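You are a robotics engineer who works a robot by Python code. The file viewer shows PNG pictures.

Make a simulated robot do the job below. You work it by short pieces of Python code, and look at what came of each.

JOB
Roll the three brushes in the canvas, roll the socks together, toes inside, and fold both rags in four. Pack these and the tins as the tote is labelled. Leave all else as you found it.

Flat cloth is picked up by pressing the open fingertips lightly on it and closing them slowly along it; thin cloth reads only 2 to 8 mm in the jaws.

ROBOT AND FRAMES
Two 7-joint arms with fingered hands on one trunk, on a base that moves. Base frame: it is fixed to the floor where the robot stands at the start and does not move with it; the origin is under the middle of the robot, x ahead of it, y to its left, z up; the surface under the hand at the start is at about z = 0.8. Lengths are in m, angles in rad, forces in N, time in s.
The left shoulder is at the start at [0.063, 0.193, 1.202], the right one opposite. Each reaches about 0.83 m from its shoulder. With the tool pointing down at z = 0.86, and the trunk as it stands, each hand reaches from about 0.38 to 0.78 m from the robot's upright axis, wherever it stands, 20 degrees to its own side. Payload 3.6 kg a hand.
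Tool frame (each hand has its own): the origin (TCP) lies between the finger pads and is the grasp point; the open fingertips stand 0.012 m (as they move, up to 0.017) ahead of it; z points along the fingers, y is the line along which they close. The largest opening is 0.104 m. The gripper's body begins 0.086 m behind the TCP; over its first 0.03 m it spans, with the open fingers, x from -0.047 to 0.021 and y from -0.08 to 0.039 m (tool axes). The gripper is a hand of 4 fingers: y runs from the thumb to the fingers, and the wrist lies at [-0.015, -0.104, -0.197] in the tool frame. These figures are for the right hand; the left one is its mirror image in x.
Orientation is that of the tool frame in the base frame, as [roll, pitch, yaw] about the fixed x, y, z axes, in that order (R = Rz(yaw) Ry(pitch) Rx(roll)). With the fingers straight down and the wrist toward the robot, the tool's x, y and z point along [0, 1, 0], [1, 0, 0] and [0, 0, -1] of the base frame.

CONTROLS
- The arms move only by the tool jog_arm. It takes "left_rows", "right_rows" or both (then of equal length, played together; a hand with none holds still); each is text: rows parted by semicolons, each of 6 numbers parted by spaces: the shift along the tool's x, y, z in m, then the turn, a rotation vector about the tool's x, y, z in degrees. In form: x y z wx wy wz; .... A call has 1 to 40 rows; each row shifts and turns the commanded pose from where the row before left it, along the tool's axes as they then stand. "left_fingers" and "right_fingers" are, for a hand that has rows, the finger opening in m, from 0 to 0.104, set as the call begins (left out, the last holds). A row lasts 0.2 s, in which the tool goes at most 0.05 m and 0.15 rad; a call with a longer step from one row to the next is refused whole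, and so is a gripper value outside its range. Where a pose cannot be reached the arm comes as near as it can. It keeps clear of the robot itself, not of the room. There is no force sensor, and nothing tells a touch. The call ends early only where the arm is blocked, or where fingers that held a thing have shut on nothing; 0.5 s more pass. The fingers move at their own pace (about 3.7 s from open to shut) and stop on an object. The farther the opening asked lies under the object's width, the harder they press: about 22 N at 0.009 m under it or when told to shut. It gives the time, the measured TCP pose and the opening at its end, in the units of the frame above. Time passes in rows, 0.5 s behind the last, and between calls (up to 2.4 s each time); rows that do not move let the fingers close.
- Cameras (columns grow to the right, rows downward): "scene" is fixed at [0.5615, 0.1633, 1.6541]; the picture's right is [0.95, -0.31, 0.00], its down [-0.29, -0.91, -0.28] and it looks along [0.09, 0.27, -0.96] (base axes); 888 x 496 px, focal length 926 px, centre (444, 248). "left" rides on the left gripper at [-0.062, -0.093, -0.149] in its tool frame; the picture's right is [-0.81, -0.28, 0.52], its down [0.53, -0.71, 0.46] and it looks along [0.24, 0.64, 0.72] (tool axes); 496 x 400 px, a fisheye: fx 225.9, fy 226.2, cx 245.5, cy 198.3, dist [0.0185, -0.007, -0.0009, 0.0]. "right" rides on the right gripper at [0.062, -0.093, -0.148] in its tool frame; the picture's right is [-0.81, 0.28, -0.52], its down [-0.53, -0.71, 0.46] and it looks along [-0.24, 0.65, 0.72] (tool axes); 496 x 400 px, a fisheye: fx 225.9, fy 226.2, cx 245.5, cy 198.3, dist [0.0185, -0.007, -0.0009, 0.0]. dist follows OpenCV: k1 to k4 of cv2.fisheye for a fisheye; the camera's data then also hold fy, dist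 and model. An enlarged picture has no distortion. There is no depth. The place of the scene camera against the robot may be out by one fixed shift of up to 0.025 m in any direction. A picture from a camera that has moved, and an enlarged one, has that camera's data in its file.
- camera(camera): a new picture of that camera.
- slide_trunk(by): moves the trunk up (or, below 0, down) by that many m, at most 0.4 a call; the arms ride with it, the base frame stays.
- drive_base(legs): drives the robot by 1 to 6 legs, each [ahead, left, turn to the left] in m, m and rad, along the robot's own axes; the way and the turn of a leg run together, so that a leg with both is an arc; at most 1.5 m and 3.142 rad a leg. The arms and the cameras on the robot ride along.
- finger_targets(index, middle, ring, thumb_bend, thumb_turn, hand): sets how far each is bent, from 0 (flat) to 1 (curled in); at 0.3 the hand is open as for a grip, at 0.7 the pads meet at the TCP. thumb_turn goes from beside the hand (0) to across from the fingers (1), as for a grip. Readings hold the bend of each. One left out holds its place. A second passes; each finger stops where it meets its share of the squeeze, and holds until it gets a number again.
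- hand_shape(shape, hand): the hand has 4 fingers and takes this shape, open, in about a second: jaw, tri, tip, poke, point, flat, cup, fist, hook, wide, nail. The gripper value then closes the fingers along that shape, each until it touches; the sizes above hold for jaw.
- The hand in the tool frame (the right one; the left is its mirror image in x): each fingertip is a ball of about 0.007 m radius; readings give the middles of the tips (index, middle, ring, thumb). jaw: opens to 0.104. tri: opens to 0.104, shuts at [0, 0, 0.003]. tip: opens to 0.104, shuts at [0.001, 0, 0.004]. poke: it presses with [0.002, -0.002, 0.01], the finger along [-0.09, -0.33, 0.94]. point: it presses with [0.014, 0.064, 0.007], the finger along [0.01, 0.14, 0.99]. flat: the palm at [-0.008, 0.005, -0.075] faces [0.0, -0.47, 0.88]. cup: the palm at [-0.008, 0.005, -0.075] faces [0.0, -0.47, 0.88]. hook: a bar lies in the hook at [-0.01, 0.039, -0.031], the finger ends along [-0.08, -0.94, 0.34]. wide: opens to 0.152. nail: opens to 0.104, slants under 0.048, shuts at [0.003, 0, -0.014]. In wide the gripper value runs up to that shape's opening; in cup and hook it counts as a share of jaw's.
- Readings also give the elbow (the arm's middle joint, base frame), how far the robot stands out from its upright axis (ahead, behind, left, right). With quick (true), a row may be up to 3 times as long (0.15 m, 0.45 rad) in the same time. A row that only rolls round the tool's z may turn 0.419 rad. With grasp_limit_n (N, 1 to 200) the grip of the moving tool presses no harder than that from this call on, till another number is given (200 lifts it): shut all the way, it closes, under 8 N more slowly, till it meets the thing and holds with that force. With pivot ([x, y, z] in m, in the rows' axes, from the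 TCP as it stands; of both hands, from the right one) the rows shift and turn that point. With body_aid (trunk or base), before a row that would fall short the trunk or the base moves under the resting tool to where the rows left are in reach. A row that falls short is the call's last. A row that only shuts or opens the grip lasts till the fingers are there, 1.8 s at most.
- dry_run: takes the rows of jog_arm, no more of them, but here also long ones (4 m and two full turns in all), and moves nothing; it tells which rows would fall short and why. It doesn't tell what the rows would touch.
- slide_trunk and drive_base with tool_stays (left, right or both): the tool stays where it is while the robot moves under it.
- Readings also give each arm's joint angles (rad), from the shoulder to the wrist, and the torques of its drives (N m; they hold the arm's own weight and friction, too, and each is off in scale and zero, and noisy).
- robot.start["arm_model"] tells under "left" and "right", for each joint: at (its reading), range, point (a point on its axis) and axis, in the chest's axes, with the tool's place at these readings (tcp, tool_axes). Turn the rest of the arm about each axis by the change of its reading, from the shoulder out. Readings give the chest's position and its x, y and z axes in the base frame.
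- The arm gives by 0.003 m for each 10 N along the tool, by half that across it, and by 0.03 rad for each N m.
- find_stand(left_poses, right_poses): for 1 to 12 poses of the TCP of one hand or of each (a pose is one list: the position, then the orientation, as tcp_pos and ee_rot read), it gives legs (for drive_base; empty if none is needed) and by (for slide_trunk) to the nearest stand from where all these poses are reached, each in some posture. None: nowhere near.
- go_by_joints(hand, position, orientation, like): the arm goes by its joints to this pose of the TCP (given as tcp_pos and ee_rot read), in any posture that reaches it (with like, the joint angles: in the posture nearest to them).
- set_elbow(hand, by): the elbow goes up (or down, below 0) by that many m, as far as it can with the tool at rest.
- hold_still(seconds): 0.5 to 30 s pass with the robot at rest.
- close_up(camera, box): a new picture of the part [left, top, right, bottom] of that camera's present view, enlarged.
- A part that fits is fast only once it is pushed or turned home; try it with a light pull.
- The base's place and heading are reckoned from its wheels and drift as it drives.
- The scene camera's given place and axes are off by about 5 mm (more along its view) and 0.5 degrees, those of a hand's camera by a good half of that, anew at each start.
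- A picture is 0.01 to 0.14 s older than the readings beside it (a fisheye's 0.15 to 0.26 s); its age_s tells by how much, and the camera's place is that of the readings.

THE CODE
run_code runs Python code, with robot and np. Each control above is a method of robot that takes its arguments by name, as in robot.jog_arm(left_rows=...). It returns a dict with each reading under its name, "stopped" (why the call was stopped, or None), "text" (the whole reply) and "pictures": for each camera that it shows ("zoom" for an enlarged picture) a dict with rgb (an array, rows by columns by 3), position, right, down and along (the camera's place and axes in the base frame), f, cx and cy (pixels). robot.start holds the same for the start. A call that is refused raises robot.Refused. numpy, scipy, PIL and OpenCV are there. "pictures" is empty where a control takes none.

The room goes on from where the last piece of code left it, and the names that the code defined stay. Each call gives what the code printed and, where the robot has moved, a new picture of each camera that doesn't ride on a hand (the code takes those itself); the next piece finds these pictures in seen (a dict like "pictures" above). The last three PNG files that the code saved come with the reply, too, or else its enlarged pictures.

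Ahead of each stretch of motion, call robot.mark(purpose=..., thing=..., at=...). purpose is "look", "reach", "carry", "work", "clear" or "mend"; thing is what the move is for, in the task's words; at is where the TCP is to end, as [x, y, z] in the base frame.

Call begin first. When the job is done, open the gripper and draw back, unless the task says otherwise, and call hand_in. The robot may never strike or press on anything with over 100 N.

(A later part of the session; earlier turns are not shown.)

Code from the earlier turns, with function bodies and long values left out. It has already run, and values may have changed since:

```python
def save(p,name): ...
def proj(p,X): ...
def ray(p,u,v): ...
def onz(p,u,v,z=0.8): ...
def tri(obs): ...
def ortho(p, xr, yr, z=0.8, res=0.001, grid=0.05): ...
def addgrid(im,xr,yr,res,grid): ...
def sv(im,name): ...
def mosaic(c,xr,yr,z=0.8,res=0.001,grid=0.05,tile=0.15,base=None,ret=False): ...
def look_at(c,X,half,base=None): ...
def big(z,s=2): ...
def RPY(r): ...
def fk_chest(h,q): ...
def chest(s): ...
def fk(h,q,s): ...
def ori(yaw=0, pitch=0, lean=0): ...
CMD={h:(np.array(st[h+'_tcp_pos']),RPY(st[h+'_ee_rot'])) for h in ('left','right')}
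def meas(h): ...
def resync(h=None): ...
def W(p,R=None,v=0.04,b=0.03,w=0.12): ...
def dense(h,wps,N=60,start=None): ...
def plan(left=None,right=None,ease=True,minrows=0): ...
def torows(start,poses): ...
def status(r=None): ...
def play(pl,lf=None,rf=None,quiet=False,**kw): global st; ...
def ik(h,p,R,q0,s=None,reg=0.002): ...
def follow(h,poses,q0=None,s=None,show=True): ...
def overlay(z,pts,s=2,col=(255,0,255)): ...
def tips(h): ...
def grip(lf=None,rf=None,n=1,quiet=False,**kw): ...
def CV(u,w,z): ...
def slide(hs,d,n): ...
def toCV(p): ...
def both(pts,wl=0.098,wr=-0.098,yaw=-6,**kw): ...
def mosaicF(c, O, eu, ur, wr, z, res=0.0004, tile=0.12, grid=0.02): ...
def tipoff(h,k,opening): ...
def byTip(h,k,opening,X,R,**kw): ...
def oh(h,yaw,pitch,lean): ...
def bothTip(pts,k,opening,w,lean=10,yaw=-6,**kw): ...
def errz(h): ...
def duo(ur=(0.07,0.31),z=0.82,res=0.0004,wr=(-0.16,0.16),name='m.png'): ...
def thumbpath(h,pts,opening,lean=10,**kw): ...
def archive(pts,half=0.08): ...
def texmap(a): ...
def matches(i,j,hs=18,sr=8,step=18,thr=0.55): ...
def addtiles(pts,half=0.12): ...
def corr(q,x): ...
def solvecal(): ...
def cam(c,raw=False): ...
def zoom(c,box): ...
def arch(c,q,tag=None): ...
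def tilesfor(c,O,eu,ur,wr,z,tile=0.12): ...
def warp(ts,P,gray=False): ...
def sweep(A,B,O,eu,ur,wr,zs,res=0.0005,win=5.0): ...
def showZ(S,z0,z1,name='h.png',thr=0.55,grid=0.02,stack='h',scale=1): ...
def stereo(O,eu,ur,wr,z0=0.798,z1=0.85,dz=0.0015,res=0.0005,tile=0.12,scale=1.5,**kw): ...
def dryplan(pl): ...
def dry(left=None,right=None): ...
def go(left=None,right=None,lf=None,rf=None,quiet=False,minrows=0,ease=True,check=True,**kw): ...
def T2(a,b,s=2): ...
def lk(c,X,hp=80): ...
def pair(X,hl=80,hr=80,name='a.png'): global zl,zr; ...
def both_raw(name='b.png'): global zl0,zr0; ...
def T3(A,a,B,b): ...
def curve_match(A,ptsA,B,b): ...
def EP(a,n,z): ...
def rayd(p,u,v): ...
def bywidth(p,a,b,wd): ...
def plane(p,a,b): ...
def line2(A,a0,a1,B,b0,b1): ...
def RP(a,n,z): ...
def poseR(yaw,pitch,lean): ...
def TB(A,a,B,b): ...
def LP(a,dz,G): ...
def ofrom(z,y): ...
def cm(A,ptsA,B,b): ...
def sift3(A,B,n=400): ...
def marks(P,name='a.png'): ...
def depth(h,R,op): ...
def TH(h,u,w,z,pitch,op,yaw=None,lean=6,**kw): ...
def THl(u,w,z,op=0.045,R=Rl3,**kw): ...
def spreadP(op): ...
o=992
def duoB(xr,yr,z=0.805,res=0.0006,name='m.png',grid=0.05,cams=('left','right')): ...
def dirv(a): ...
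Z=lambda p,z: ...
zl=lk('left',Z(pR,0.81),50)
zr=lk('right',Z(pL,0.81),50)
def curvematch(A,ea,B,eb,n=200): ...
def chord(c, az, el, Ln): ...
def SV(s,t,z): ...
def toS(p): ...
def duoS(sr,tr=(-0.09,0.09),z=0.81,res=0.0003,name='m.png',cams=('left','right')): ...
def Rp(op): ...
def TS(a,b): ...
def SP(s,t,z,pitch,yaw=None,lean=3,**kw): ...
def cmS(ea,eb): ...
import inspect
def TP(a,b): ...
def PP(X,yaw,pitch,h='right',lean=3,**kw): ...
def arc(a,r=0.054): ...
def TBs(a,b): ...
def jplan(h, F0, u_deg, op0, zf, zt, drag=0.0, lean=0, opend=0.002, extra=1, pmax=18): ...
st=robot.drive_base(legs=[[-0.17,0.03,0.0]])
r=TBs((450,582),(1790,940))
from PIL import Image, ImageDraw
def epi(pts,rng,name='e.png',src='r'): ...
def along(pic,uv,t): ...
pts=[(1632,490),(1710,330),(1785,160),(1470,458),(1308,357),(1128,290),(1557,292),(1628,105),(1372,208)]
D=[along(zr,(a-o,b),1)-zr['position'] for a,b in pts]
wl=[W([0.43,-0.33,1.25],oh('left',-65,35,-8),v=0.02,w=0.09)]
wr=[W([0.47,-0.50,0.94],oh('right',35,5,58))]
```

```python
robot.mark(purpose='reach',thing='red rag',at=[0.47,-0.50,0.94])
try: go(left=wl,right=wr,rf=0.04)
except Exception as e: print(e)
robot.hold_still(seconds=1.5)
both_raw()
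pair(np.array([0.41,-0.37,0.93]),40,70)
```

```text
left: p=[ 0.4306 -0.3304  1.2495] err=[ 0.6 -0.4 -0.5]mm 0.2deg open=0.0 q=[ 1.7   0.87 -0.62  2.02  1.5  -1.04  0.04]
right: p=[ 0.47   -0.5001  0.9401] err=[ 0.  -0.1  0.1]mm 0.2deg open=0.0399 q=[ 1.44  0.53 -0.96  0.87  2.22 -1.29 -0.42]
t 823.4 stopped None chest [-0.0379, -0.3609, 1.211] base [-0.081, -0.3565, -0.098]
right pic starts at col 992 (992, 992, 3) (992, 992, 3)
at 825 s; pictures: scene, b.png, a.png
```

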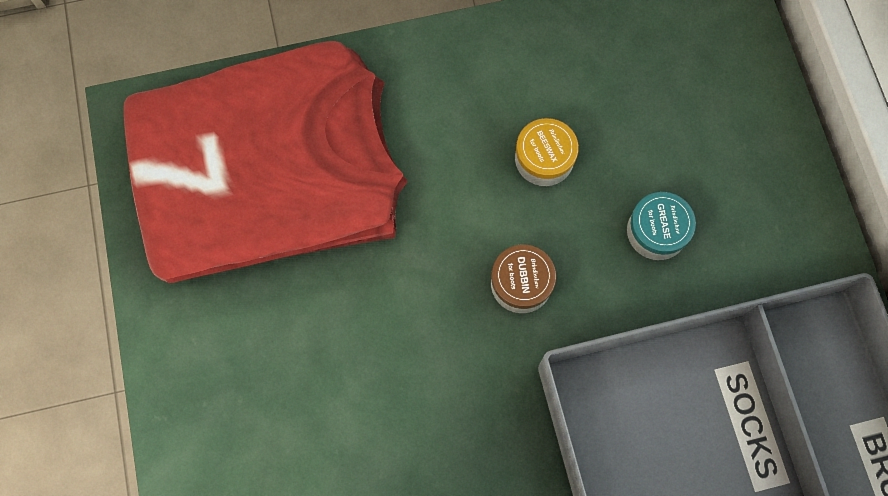

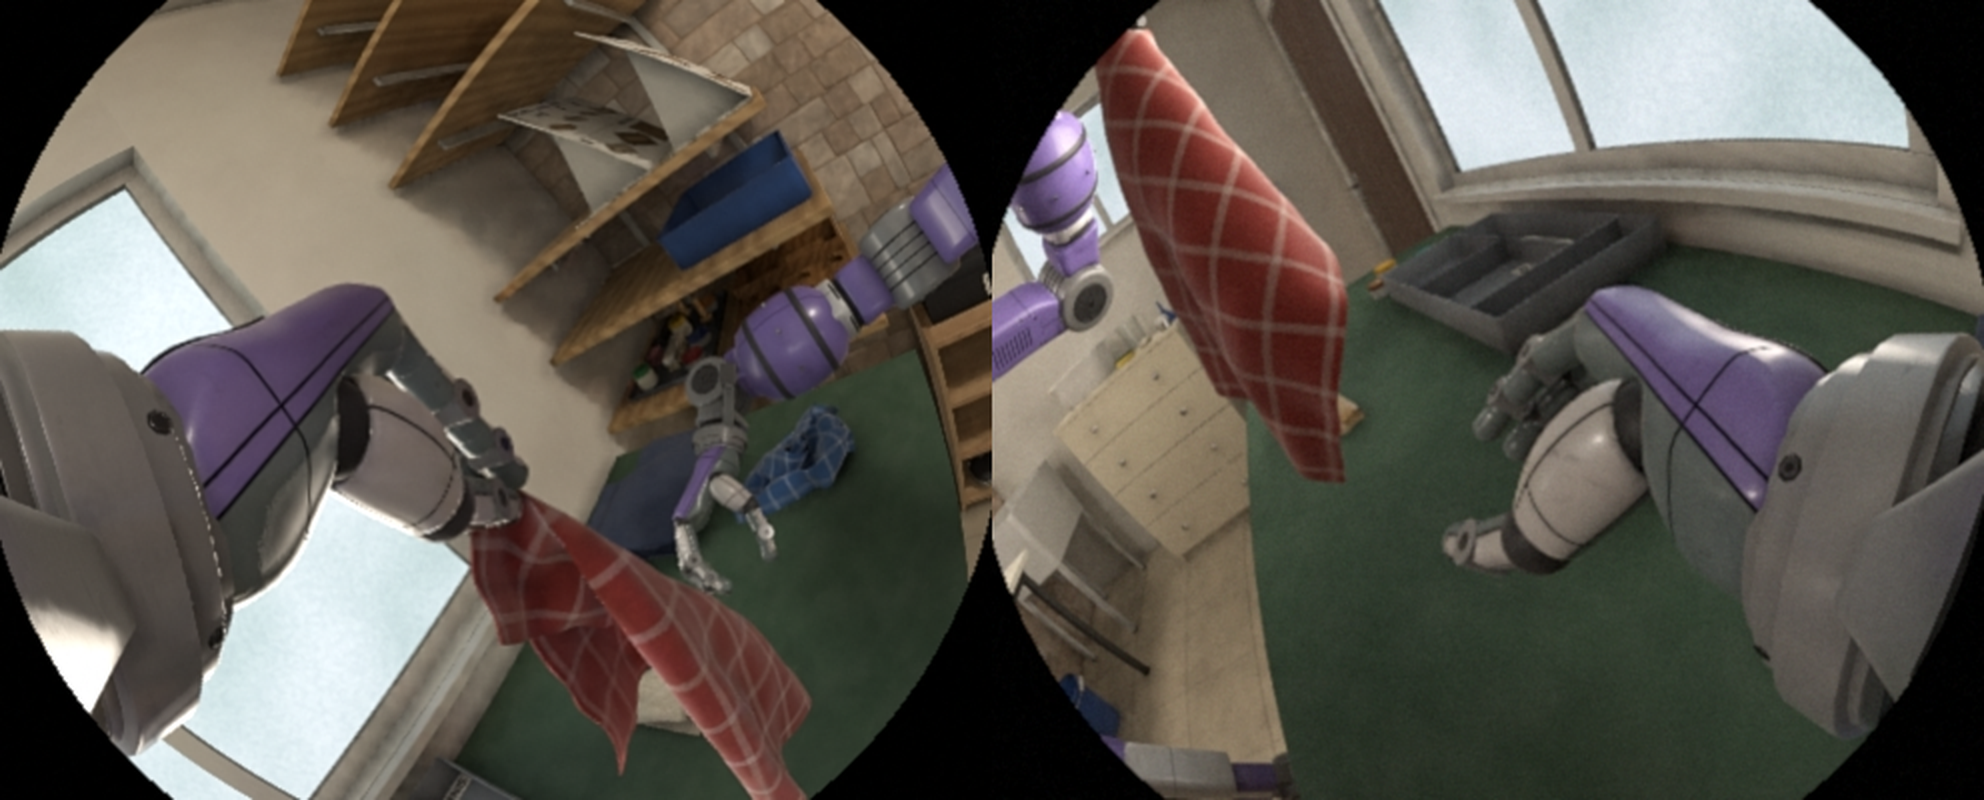

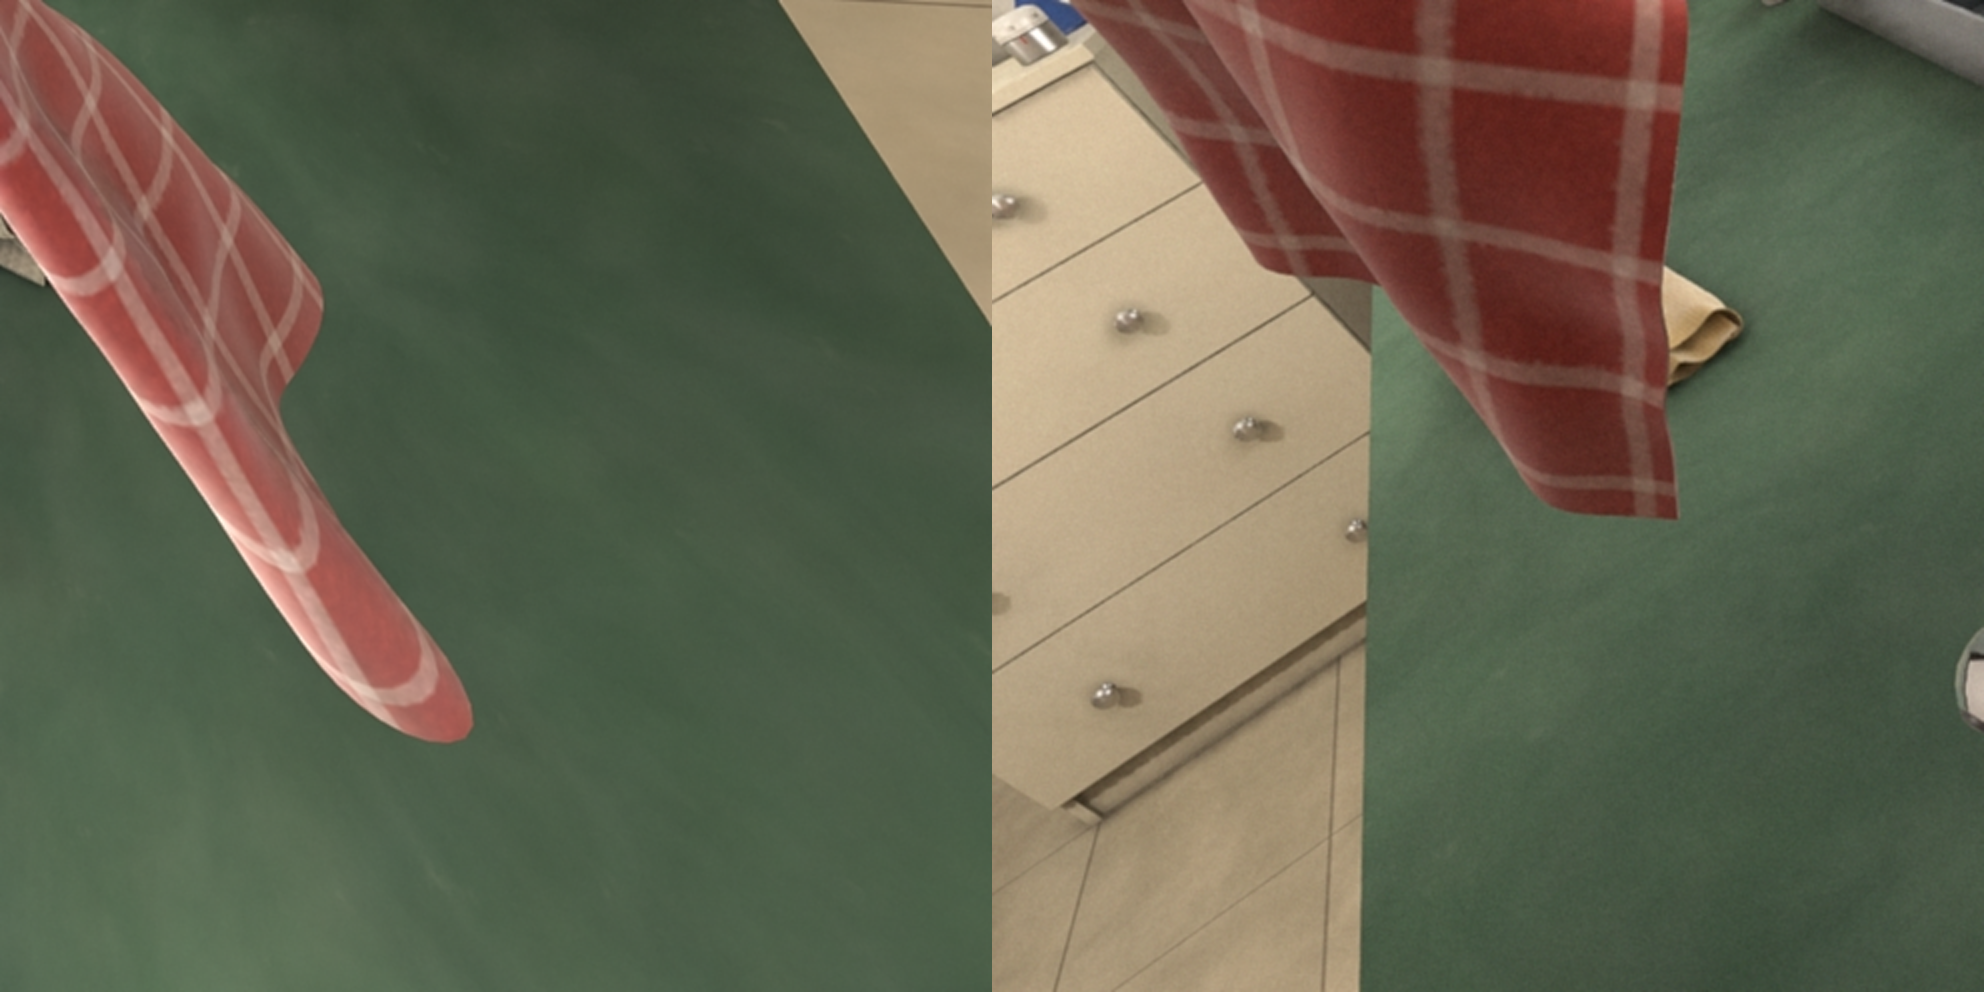

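```python
from scipy.optimize import least_squares
def plaid3(pic,G,t0,off=0,pitch=0.034,fix={}):
    keys=list(G); D=np.array([along(pic,(G[k][0]-off,G[k][1]),1)-pic['position'] for k in keys])
    E=[]
    for a,ka in enumerate(keys):
        for b,kb in enumerate(keys):
            di,dj=kb[0]-ka[0],kb[1]-ka[1]
            if b>a and max(abs(di),abs(dj))<=1.01: E.append((a,b,pitch*np.hypot(di,dj),1.0 if min(abs(di),abs(dj))<1e-6 else 0.5))
    def res(t):
        X=D*t[:,None]; r=[w*(np.linalg.norm(X[a]-X[b])-L) for a,b,L,w in E]
        r+=[3*(t[keys.index(k)]-v) for k,v in fix.items()]
        return np.array(r)
    t0=np.array([t0[k] for k in keys]) if isinstance(t0,dict) else np.full(len(keys),t0)
    s=least_squares(res,t0)
    return {k:(pic['position']+D[i]*s.x[i],s.x[i]) for i,k in enumerate(keys)},np.sqrt(np.mean(s.fun**2))
G={(0,0):(1642,486),(0,1):(1632,388),(0,2):(1626,268),(0,3):(1640,93),(1,1):(1470,358),(1,2):(1447,233),(1,3):(1433,72),(2,3):(1255,27)}
for t0 in (0.24,0.28,0.32):
    S,e=plaid3(zr,G,{k:t0-0.02*k[1] for k in G},o); print(round(e,4),{k:(v[0].round(3).tolist(),round(v[1],3)) for k,v in S.items()})
epi([(1678,519),(1632,388),(1640,93),(1275,242),(1433,72)],(0.20,0.38,0.01))
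```

```text
0.0002 {(0, 0): ([0.415, -0.379, 0.918], np.float64(0.299)), (0, 1): ([0.428, -0.393, 0.947], np.float64(0.272)), (0, 2): ([0.441, -0.407, 0.975], np.float64(0.248)), (0, 3): ([0.462, -0.408, 1.002], np.float64(0.24)), (1, 1): ([0.406, -0.375, 0.966], np.float64(0.283)), (1, 2): ([0.419, -0.388, 0.994], np.float64(0.26)), (1, 3): ([0.436, -0.399, 1.022], np.float64(0.243)), (2, 3): ([0.417, -0.377, 1.039], np.float64(0.263))}
0.0002 {(0, 0): ([0.415, -0.379, 0.918], np.float64(0.299)), (0, 1): ([0.428, -0.393, 0.947], np.float64(0.272)), (0, 2): ([0.441, -0.407, 0.975], np.float64(0.248)), (0, 3): ([0.462, -0.408, 1.002], np.float64(0.24)), (1, 1): ([0.406, -0.375, 0.966], np.float64(0.283)), (1, 2): ([0.419, -0.388, 0.994], np.float64(0.26)), (1, 3): ([0.436, -0.399, 1.022], np.float64(0.243)), (2, 3): ([0.417, -0.377, 1.039], np.float64(0.263))}
0.0002 {(0, 0): ([0.415, -0.379, 0.918], np.float64(0.299)), (0, 1): ([0.428, -0.393, 0.947], np.float64(0.272)), (0, 2): ([0.441, -0.407, 0.975], np.float64(0.248)), (0, 3): ([0.462, -0.408, 1.002], np.float64(0.24)), (1, 1): ([0.406, -0.375, 0.966], np.float64(0.283)), (1, 2): ([0.419, -0.388, 0.994], np.float64(0.26)), (1, 3): ([0.436, -0.399, 1.022], np.float64(0.243)), (2, 3): ([0.417, -0.377, 1.039], np.float64(0.263))}
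at 825 s; pictures: e.png
```

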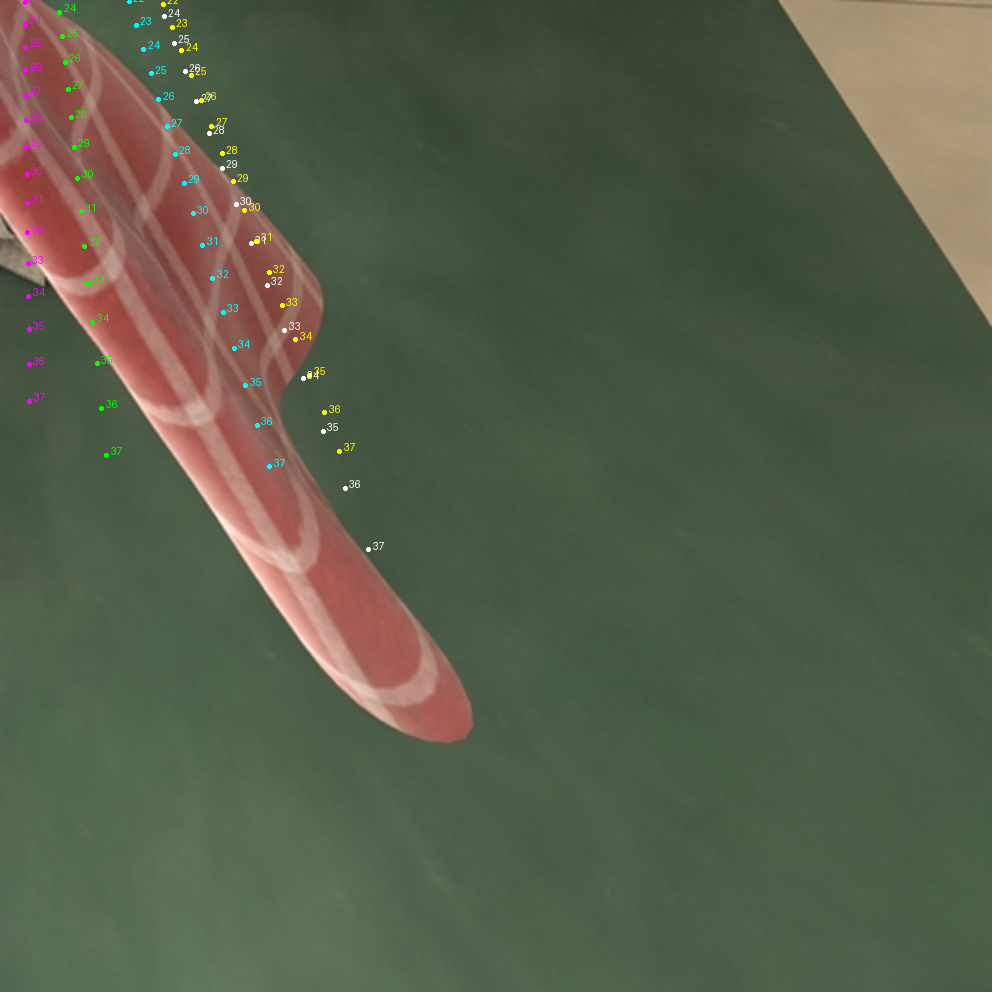

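```python
C3=along(zr,(1678-o,519),0.304); print(C3)
for yaw,lean in [(45,85),(40,90),(35,95),(45,75)]:
    Rg=oh('right',yaw,0,lean); P=C3+0.027*np.array([-0.19,0.085,0.98])
    w0=W(P-0.055*Rg[:,2],Rg); w1=W(P-0.0035*Rg[:,2],Rg,v=0.02)
    print(yaw,lean,dry(None,[w0,w1]), (P+Rg@np.array([-0.015,-0.104,-0.197])).round(3))
```

```text
[ 0.41664168 -0.3800132   0.9061203 ]
DRY: ['right hand would fall short: row 4, 5 (row 4: the arm is stretched; short by 0.009 m and 0.052 rad; another posture of the arm reaches the last pose; with body_aid the robot looks for a place from which the rows are in reach)']
45 85 False [ 0.478 -0.591  0.935]
DRY: ['right hand would fall short: row 6 (row 6: the arm is stretched; short by 0.007 m and 0.035 rad; another posture of the arm reaches the last pose; with body_aid the robot looks for a place from which the rows are in reach)']
40 90 False [ 0.458 -0.595  0.918]
35 95 True [ 0.438 -0.597  0.9  ]
45 75 True [ 0.475 -0.589  0.969]
at 825 s; pictures: scene
```

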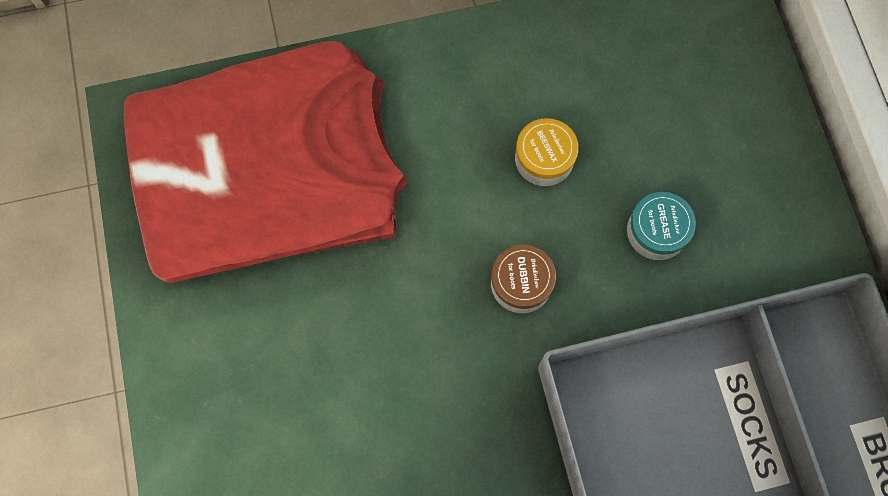

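```python
Rg=oh('right',34,0,92); P=C3+0.027*np.array([-0.19,0.085,0.98])
w0=W(P-0.06*Rg[:,2]+[0.008,0,0],Rg); w1=W(P-0.0035*Rg[:,2],Rg,v=0.015)
robot.mark(purpose='reach',thing='red rag',at=list(map(float,w1['p'])))
go(right=[w0,w1],rf=0.036)
print(st['right_elbow'])
pair(P+[0,0,0.01],35,60)
```

```text
left: p=[ 0.4307 -0.3303  1.2494] err=[ 0.7 -0.3 -0.6]mm 0.2deg open=0.0 q=[ 1.7   0.87 -0.62  2.02  1.49 -1.04  0.05]
right: p=[ 0.4141 -0.3804  0.9316] err=[ 0.6  0.2 -0.9]mm 0.3deg open=0.0367 q=[ 1.16  0.35 -0.83  0.95  2.41 -1.25 -0.2 ]
t 828.0 stopped None chest [-0.0377, -0.3607, 1.211] base [-0.081, -0.3565, -0.098]
[0.165, -0.661, 0.99]
right pic starts at col 992 (992, 992, 3) (992, 992, 3)
at 828 s; pictures: scene, a.png
```

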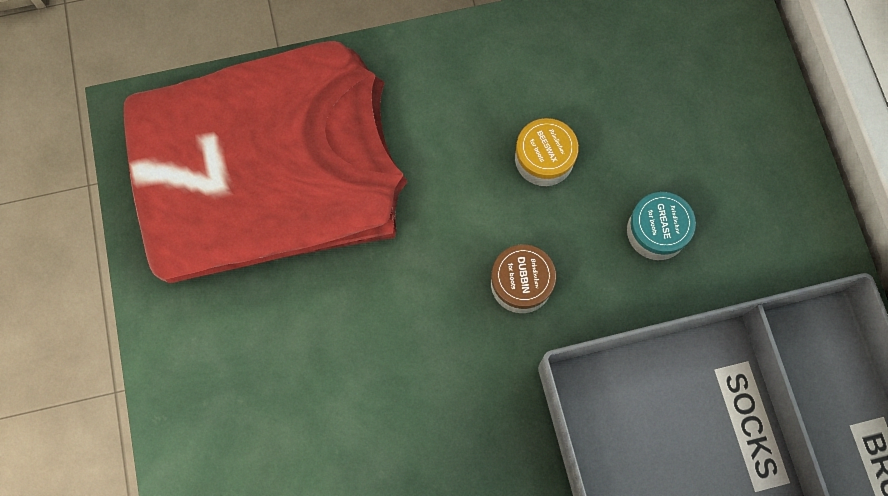

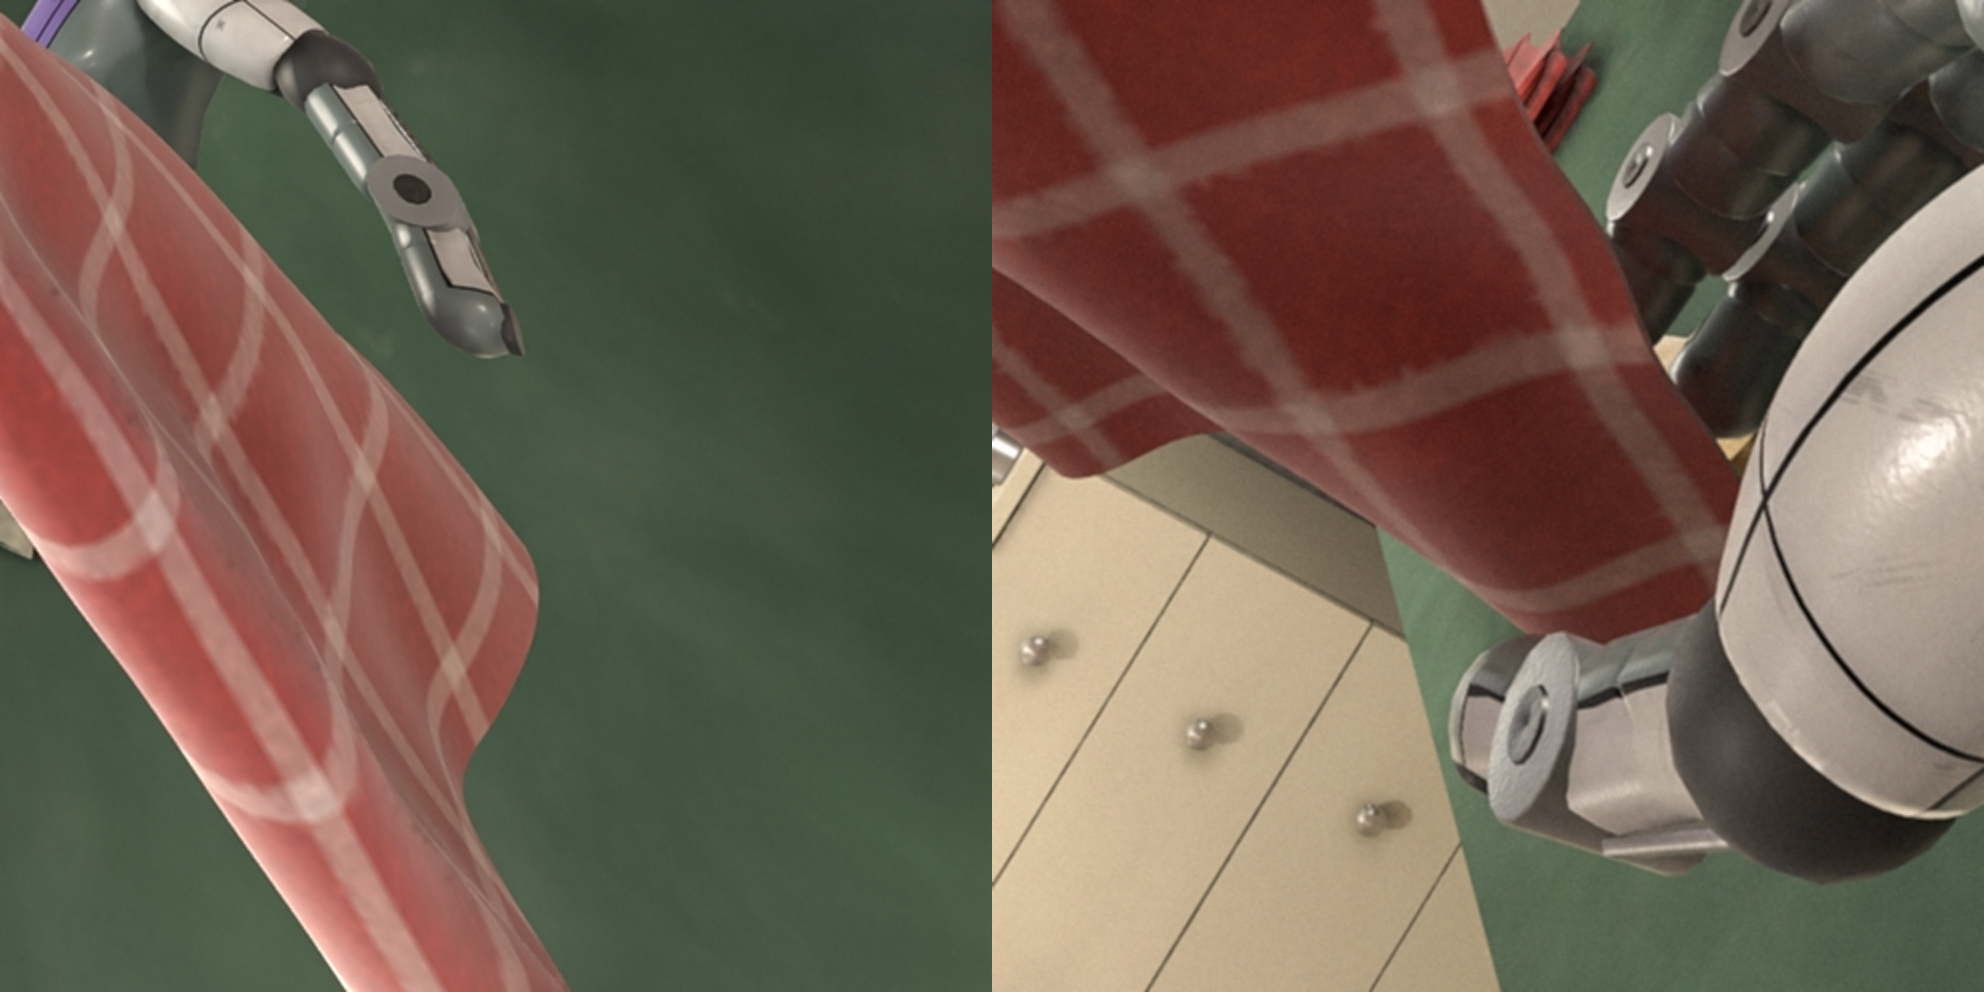

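```python
def intool(h,X):
    p,R=CMD[h]; return (R.T@(np.array(X)-p)).round(4)
for nm,a,b in [('00',(375,392),(1700,548)),('01',(253,280),(1585,345)),('11',(365,470),(1305,412))]:
    r=TBs(a,b); print(nm,r,intool('right',r[0]))
```

```text
00 (array([ 0.4165, -0.3829,  0.9206]), array([0.0014, 0.0014])) [-0.0117  0.0012 -0.004 ]
01 (array([ 0.4289, -0.3916,  0.9459]), array([0.0016, 0.0016])) [ 0.0141  0.0067 -0.0173]
11 (array([ 0.4065, -0.3521,  0.9613]), array([0.0019, 0.0019])) [0.0279 0.0102 0.0285]
at 828 s; pictures: none, as the robot has not moved
```

```python
robot.mark(purpose='work',thing='red rag',at=list(map(float,CMD['right'][0])))
grip(rf=0.0,grasp_limit_n=15)
pair(P+[0,0,0.01],35,60)
```

```text
left: p=[ 0.4307 -0.3304  1.2495] err=[ 0.7 -0.4 -0.5]mm 0.2deg open=0.0 q=[ 1.7   0.87 -0.62  2.02  1.49 -1.04  0.05]
right: p=[ 0.4141 -0.3806  0.9317] err=[ 0.6  0.  -0.8]mm 0.2deg open=0.0 q=[ 1.16  0.35 -0.83  0.95  2.41 -1.25 -0.2 ]
t 830.5 stopped None chest [-0.0378, -0.3608, 1.211] base [-0.081, -0.3565, -0.098]
right pic starts at col 992 (992, 992, 3) (992, 992, 3)
at 831 s; pictures: scene, a.png
```

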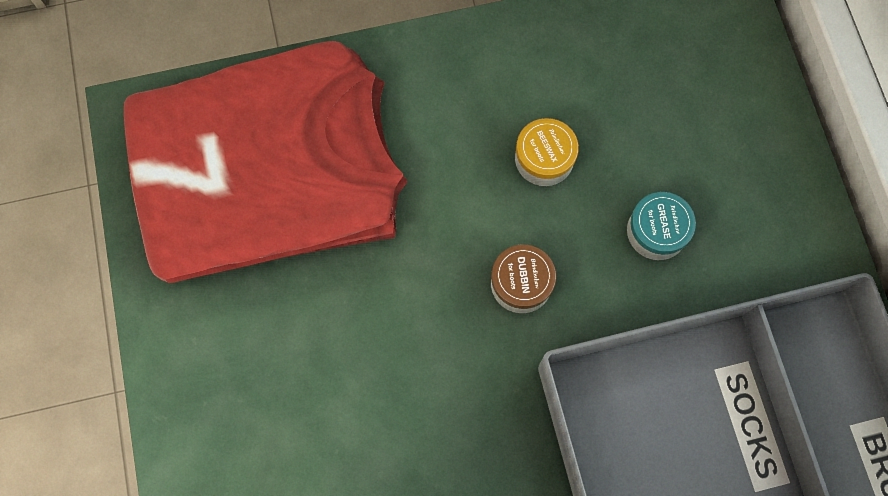

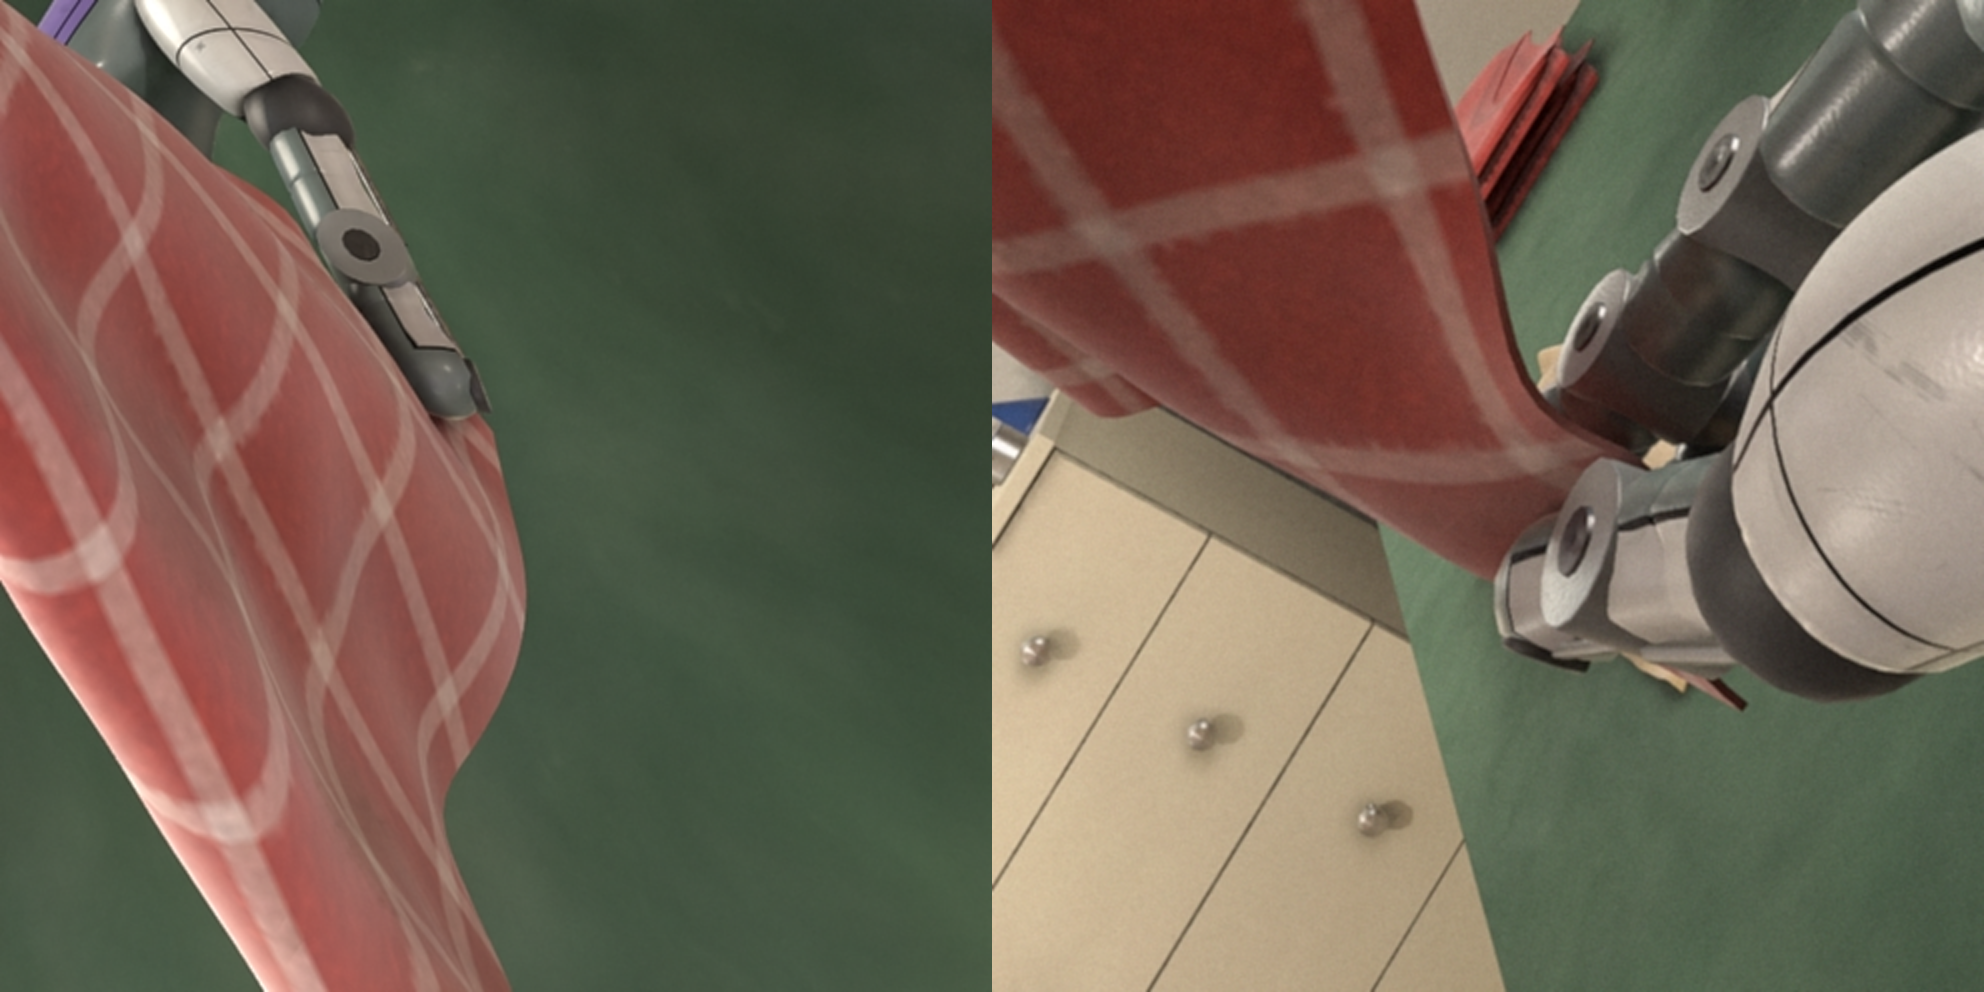

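```python
wl=[W([0.43,-0.23,1.16],oh('left',-50,25,20),v=0.03),W([0.43,-0.24,1.00],oh('left',-30,8,55),v=0.03)]
wr=[W([0.44,-0.47,1.06],oh('right',20,15,40),v=0.03),W([0.45,-0.40,1.23],oh('right',5,35,-10),v=0.03)]
print(dry(wl,wr))
```

```text
True
at 834 s; pictures: scene
```

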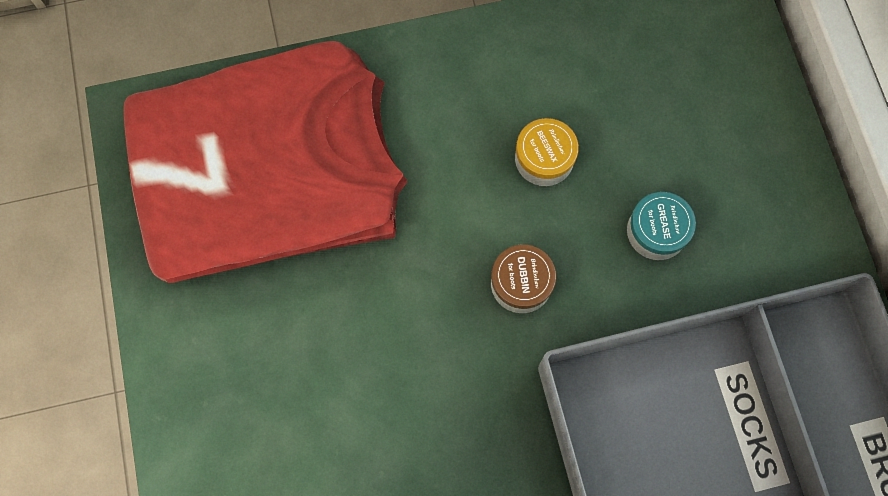

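```python
from scipy.spatial.transform import Rotation as Rot, Slerp
from scipy.interpolate import PchipInterpolator
def sync(keys,n,ease=0.5):
    # keys: {'left':[W,...],'right':[W,...]} with equal counts; smooth, equal-time keys
    out={}
    for h,ks in keys.items():
        Ps=np.array([CMD[h][0]]+[k['p'] for k in ks]); Rs=[CMD[h][1]]+[k['R'] for k in ks]
        T=np.linspace(0,1,len(Ps)); f=PchipInterpolator(T,Ps) if len(Ps)>2 else (lambda t:Ps[0]+(Ps[1]-Ps[0])*t)
        sl=Slerp(T,Rot.from_matrix(np.array(Rs)))
        ts=np.arange(1,n+1)/n; ts=(1-ease)*ts+ease*(0.5-0.5*np.cos(np.pi*ts)); ts=np.clip(ts,0,1)
        out[h]=[(np.array(f(t)),sl(t).as_matrix()) for t in ts]
    return out
def steps(pl):
    for h in pl:
        P=[CMD[h]]+pl[h]
        print(h,'max step',round(max(np.linalg.norm(a[0]-b[0]) for a,b in zip(P,P[1:])),4),'max rot',round(max(Rot.from_matrix(a[1].T@b[1]).magnitude() for a,b in zip(P,P[1:])),3))
    if len(pl)==2: print('dist',np.round([np.linalg.norm(a[0]-b[0]) for a,b in zip(pl['left'],pl['right'])],3))
pl=sync({'left':wl,'right':wr},19)
steps(pl)
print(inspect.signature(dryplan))
print(dryplan(pl))
```

```text
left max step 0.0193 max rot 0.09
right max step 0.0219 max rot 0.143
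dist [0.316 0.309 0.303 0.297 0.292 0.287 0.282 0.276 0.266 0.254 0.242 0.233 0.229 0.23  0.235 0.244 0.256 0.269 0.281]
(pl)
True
at 836 s; pictures: scene
```

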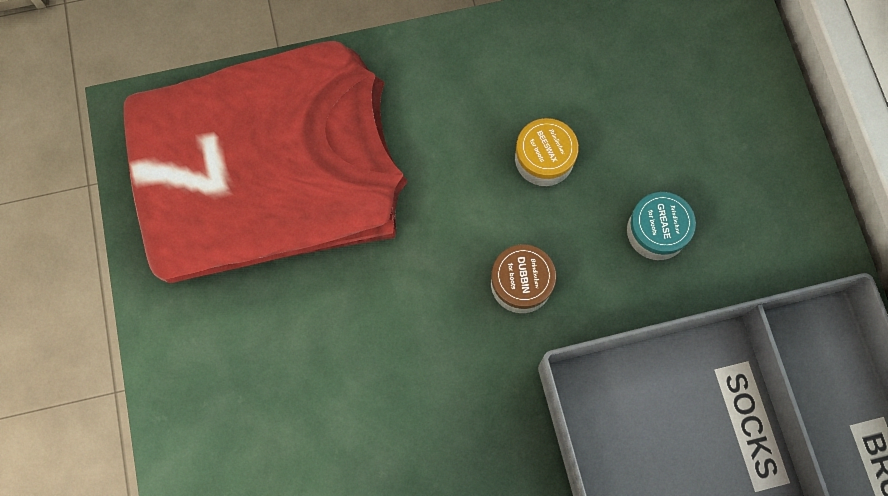

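```python
robot.mark(purpose='work',thing='red rag',at=[0.45,-0.40,1.23])
try: play(pl)
except Exception as e: print(e)
both_raw()
```

```text
left: p=[ 0.4303 -0.2405  0.9995] err=[ 0.3 -0.5 -0.5]mm 0.3deg open=0.0 q=[ 1.03  1.01 -0.59  1.65  2.13 -0.95 -0.07]
right: p=[ 0.4506 -0.3996  1.2293] err=[ 0.6  0.4 -0.7]mm 0.4deg open=0.0 q=[ 2.13  0.39 -1.24  2.08  0.55 -1.78  1.2 ]
t 840.9 stopped None chest [-0.0379, -0.3608, 1.2112] base [-0.081, -0.3565, -0.098]
at 841 s; pictures: scene, b.png
```

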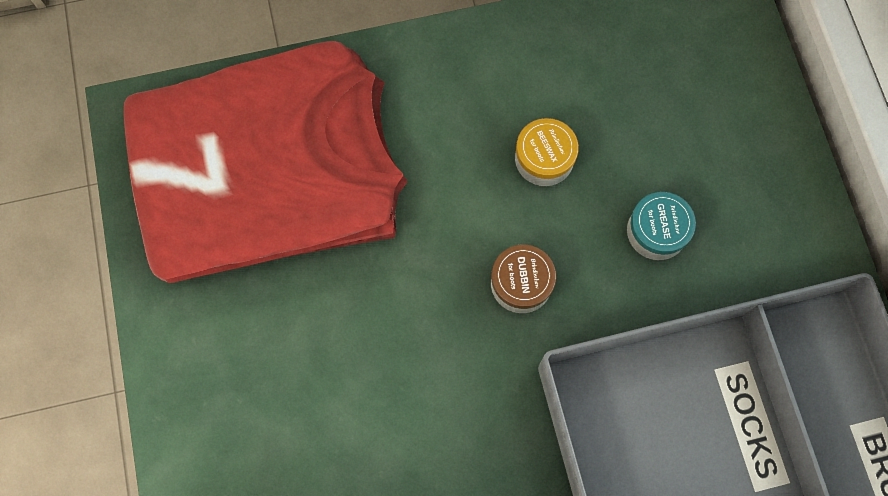

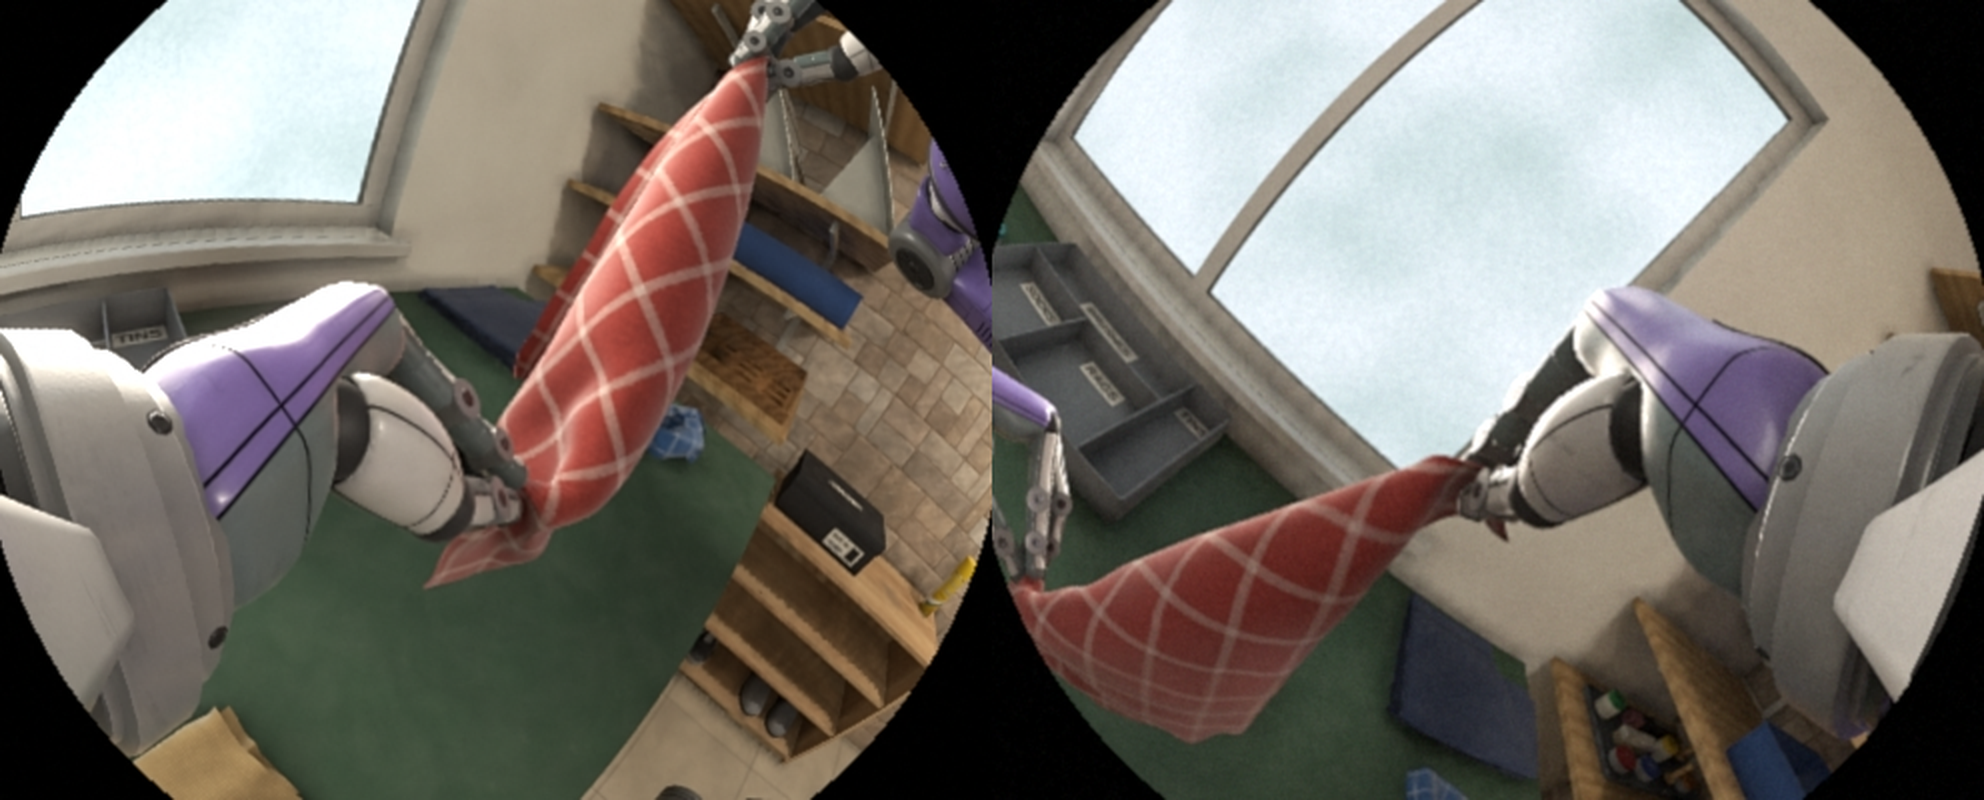

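```python
robot.mark(purpose='clear',thing='red rag',at=[0.44,-0.22,1.0])
try: grip(lf=0.036,quiet=True)
except Exception as e: print(e)
go(left=[W([0.44,-0.215,1.0],oh('left',-25,5,62))],lf=0.036)
robot.hold_still(seconds=1.5)
both_raw()
pair(np.array([0.45,-0.38,1.0]),80,70)
```

```text
left: p=[ 0.4411 -0.2148  0.9995] err=[ 1.1  0.2 -0.5]mm 0.2deg open=0.0372 q=[ 0.99  1.02 -0.55  1.55  2.23 -0.98 -0.06]
right: p=[ 0.4506 -0.3997  1.2294] err=[ 0.6  0.3 -0.6]mm 0.3deg open=0.0 q=[ 2.13  0.39 -1.24  2.08  0.55 -1.78  1.2 ]
t 843.7 stopped None chest [-0.0378, -0.3608, 1.2112] base [-0.081, -0.3565, -0.098]
right pic starts at col 992 (992, 992, 3) (992, 992, 3)
at 847 s; pictures: scene, b.png, a.png
```

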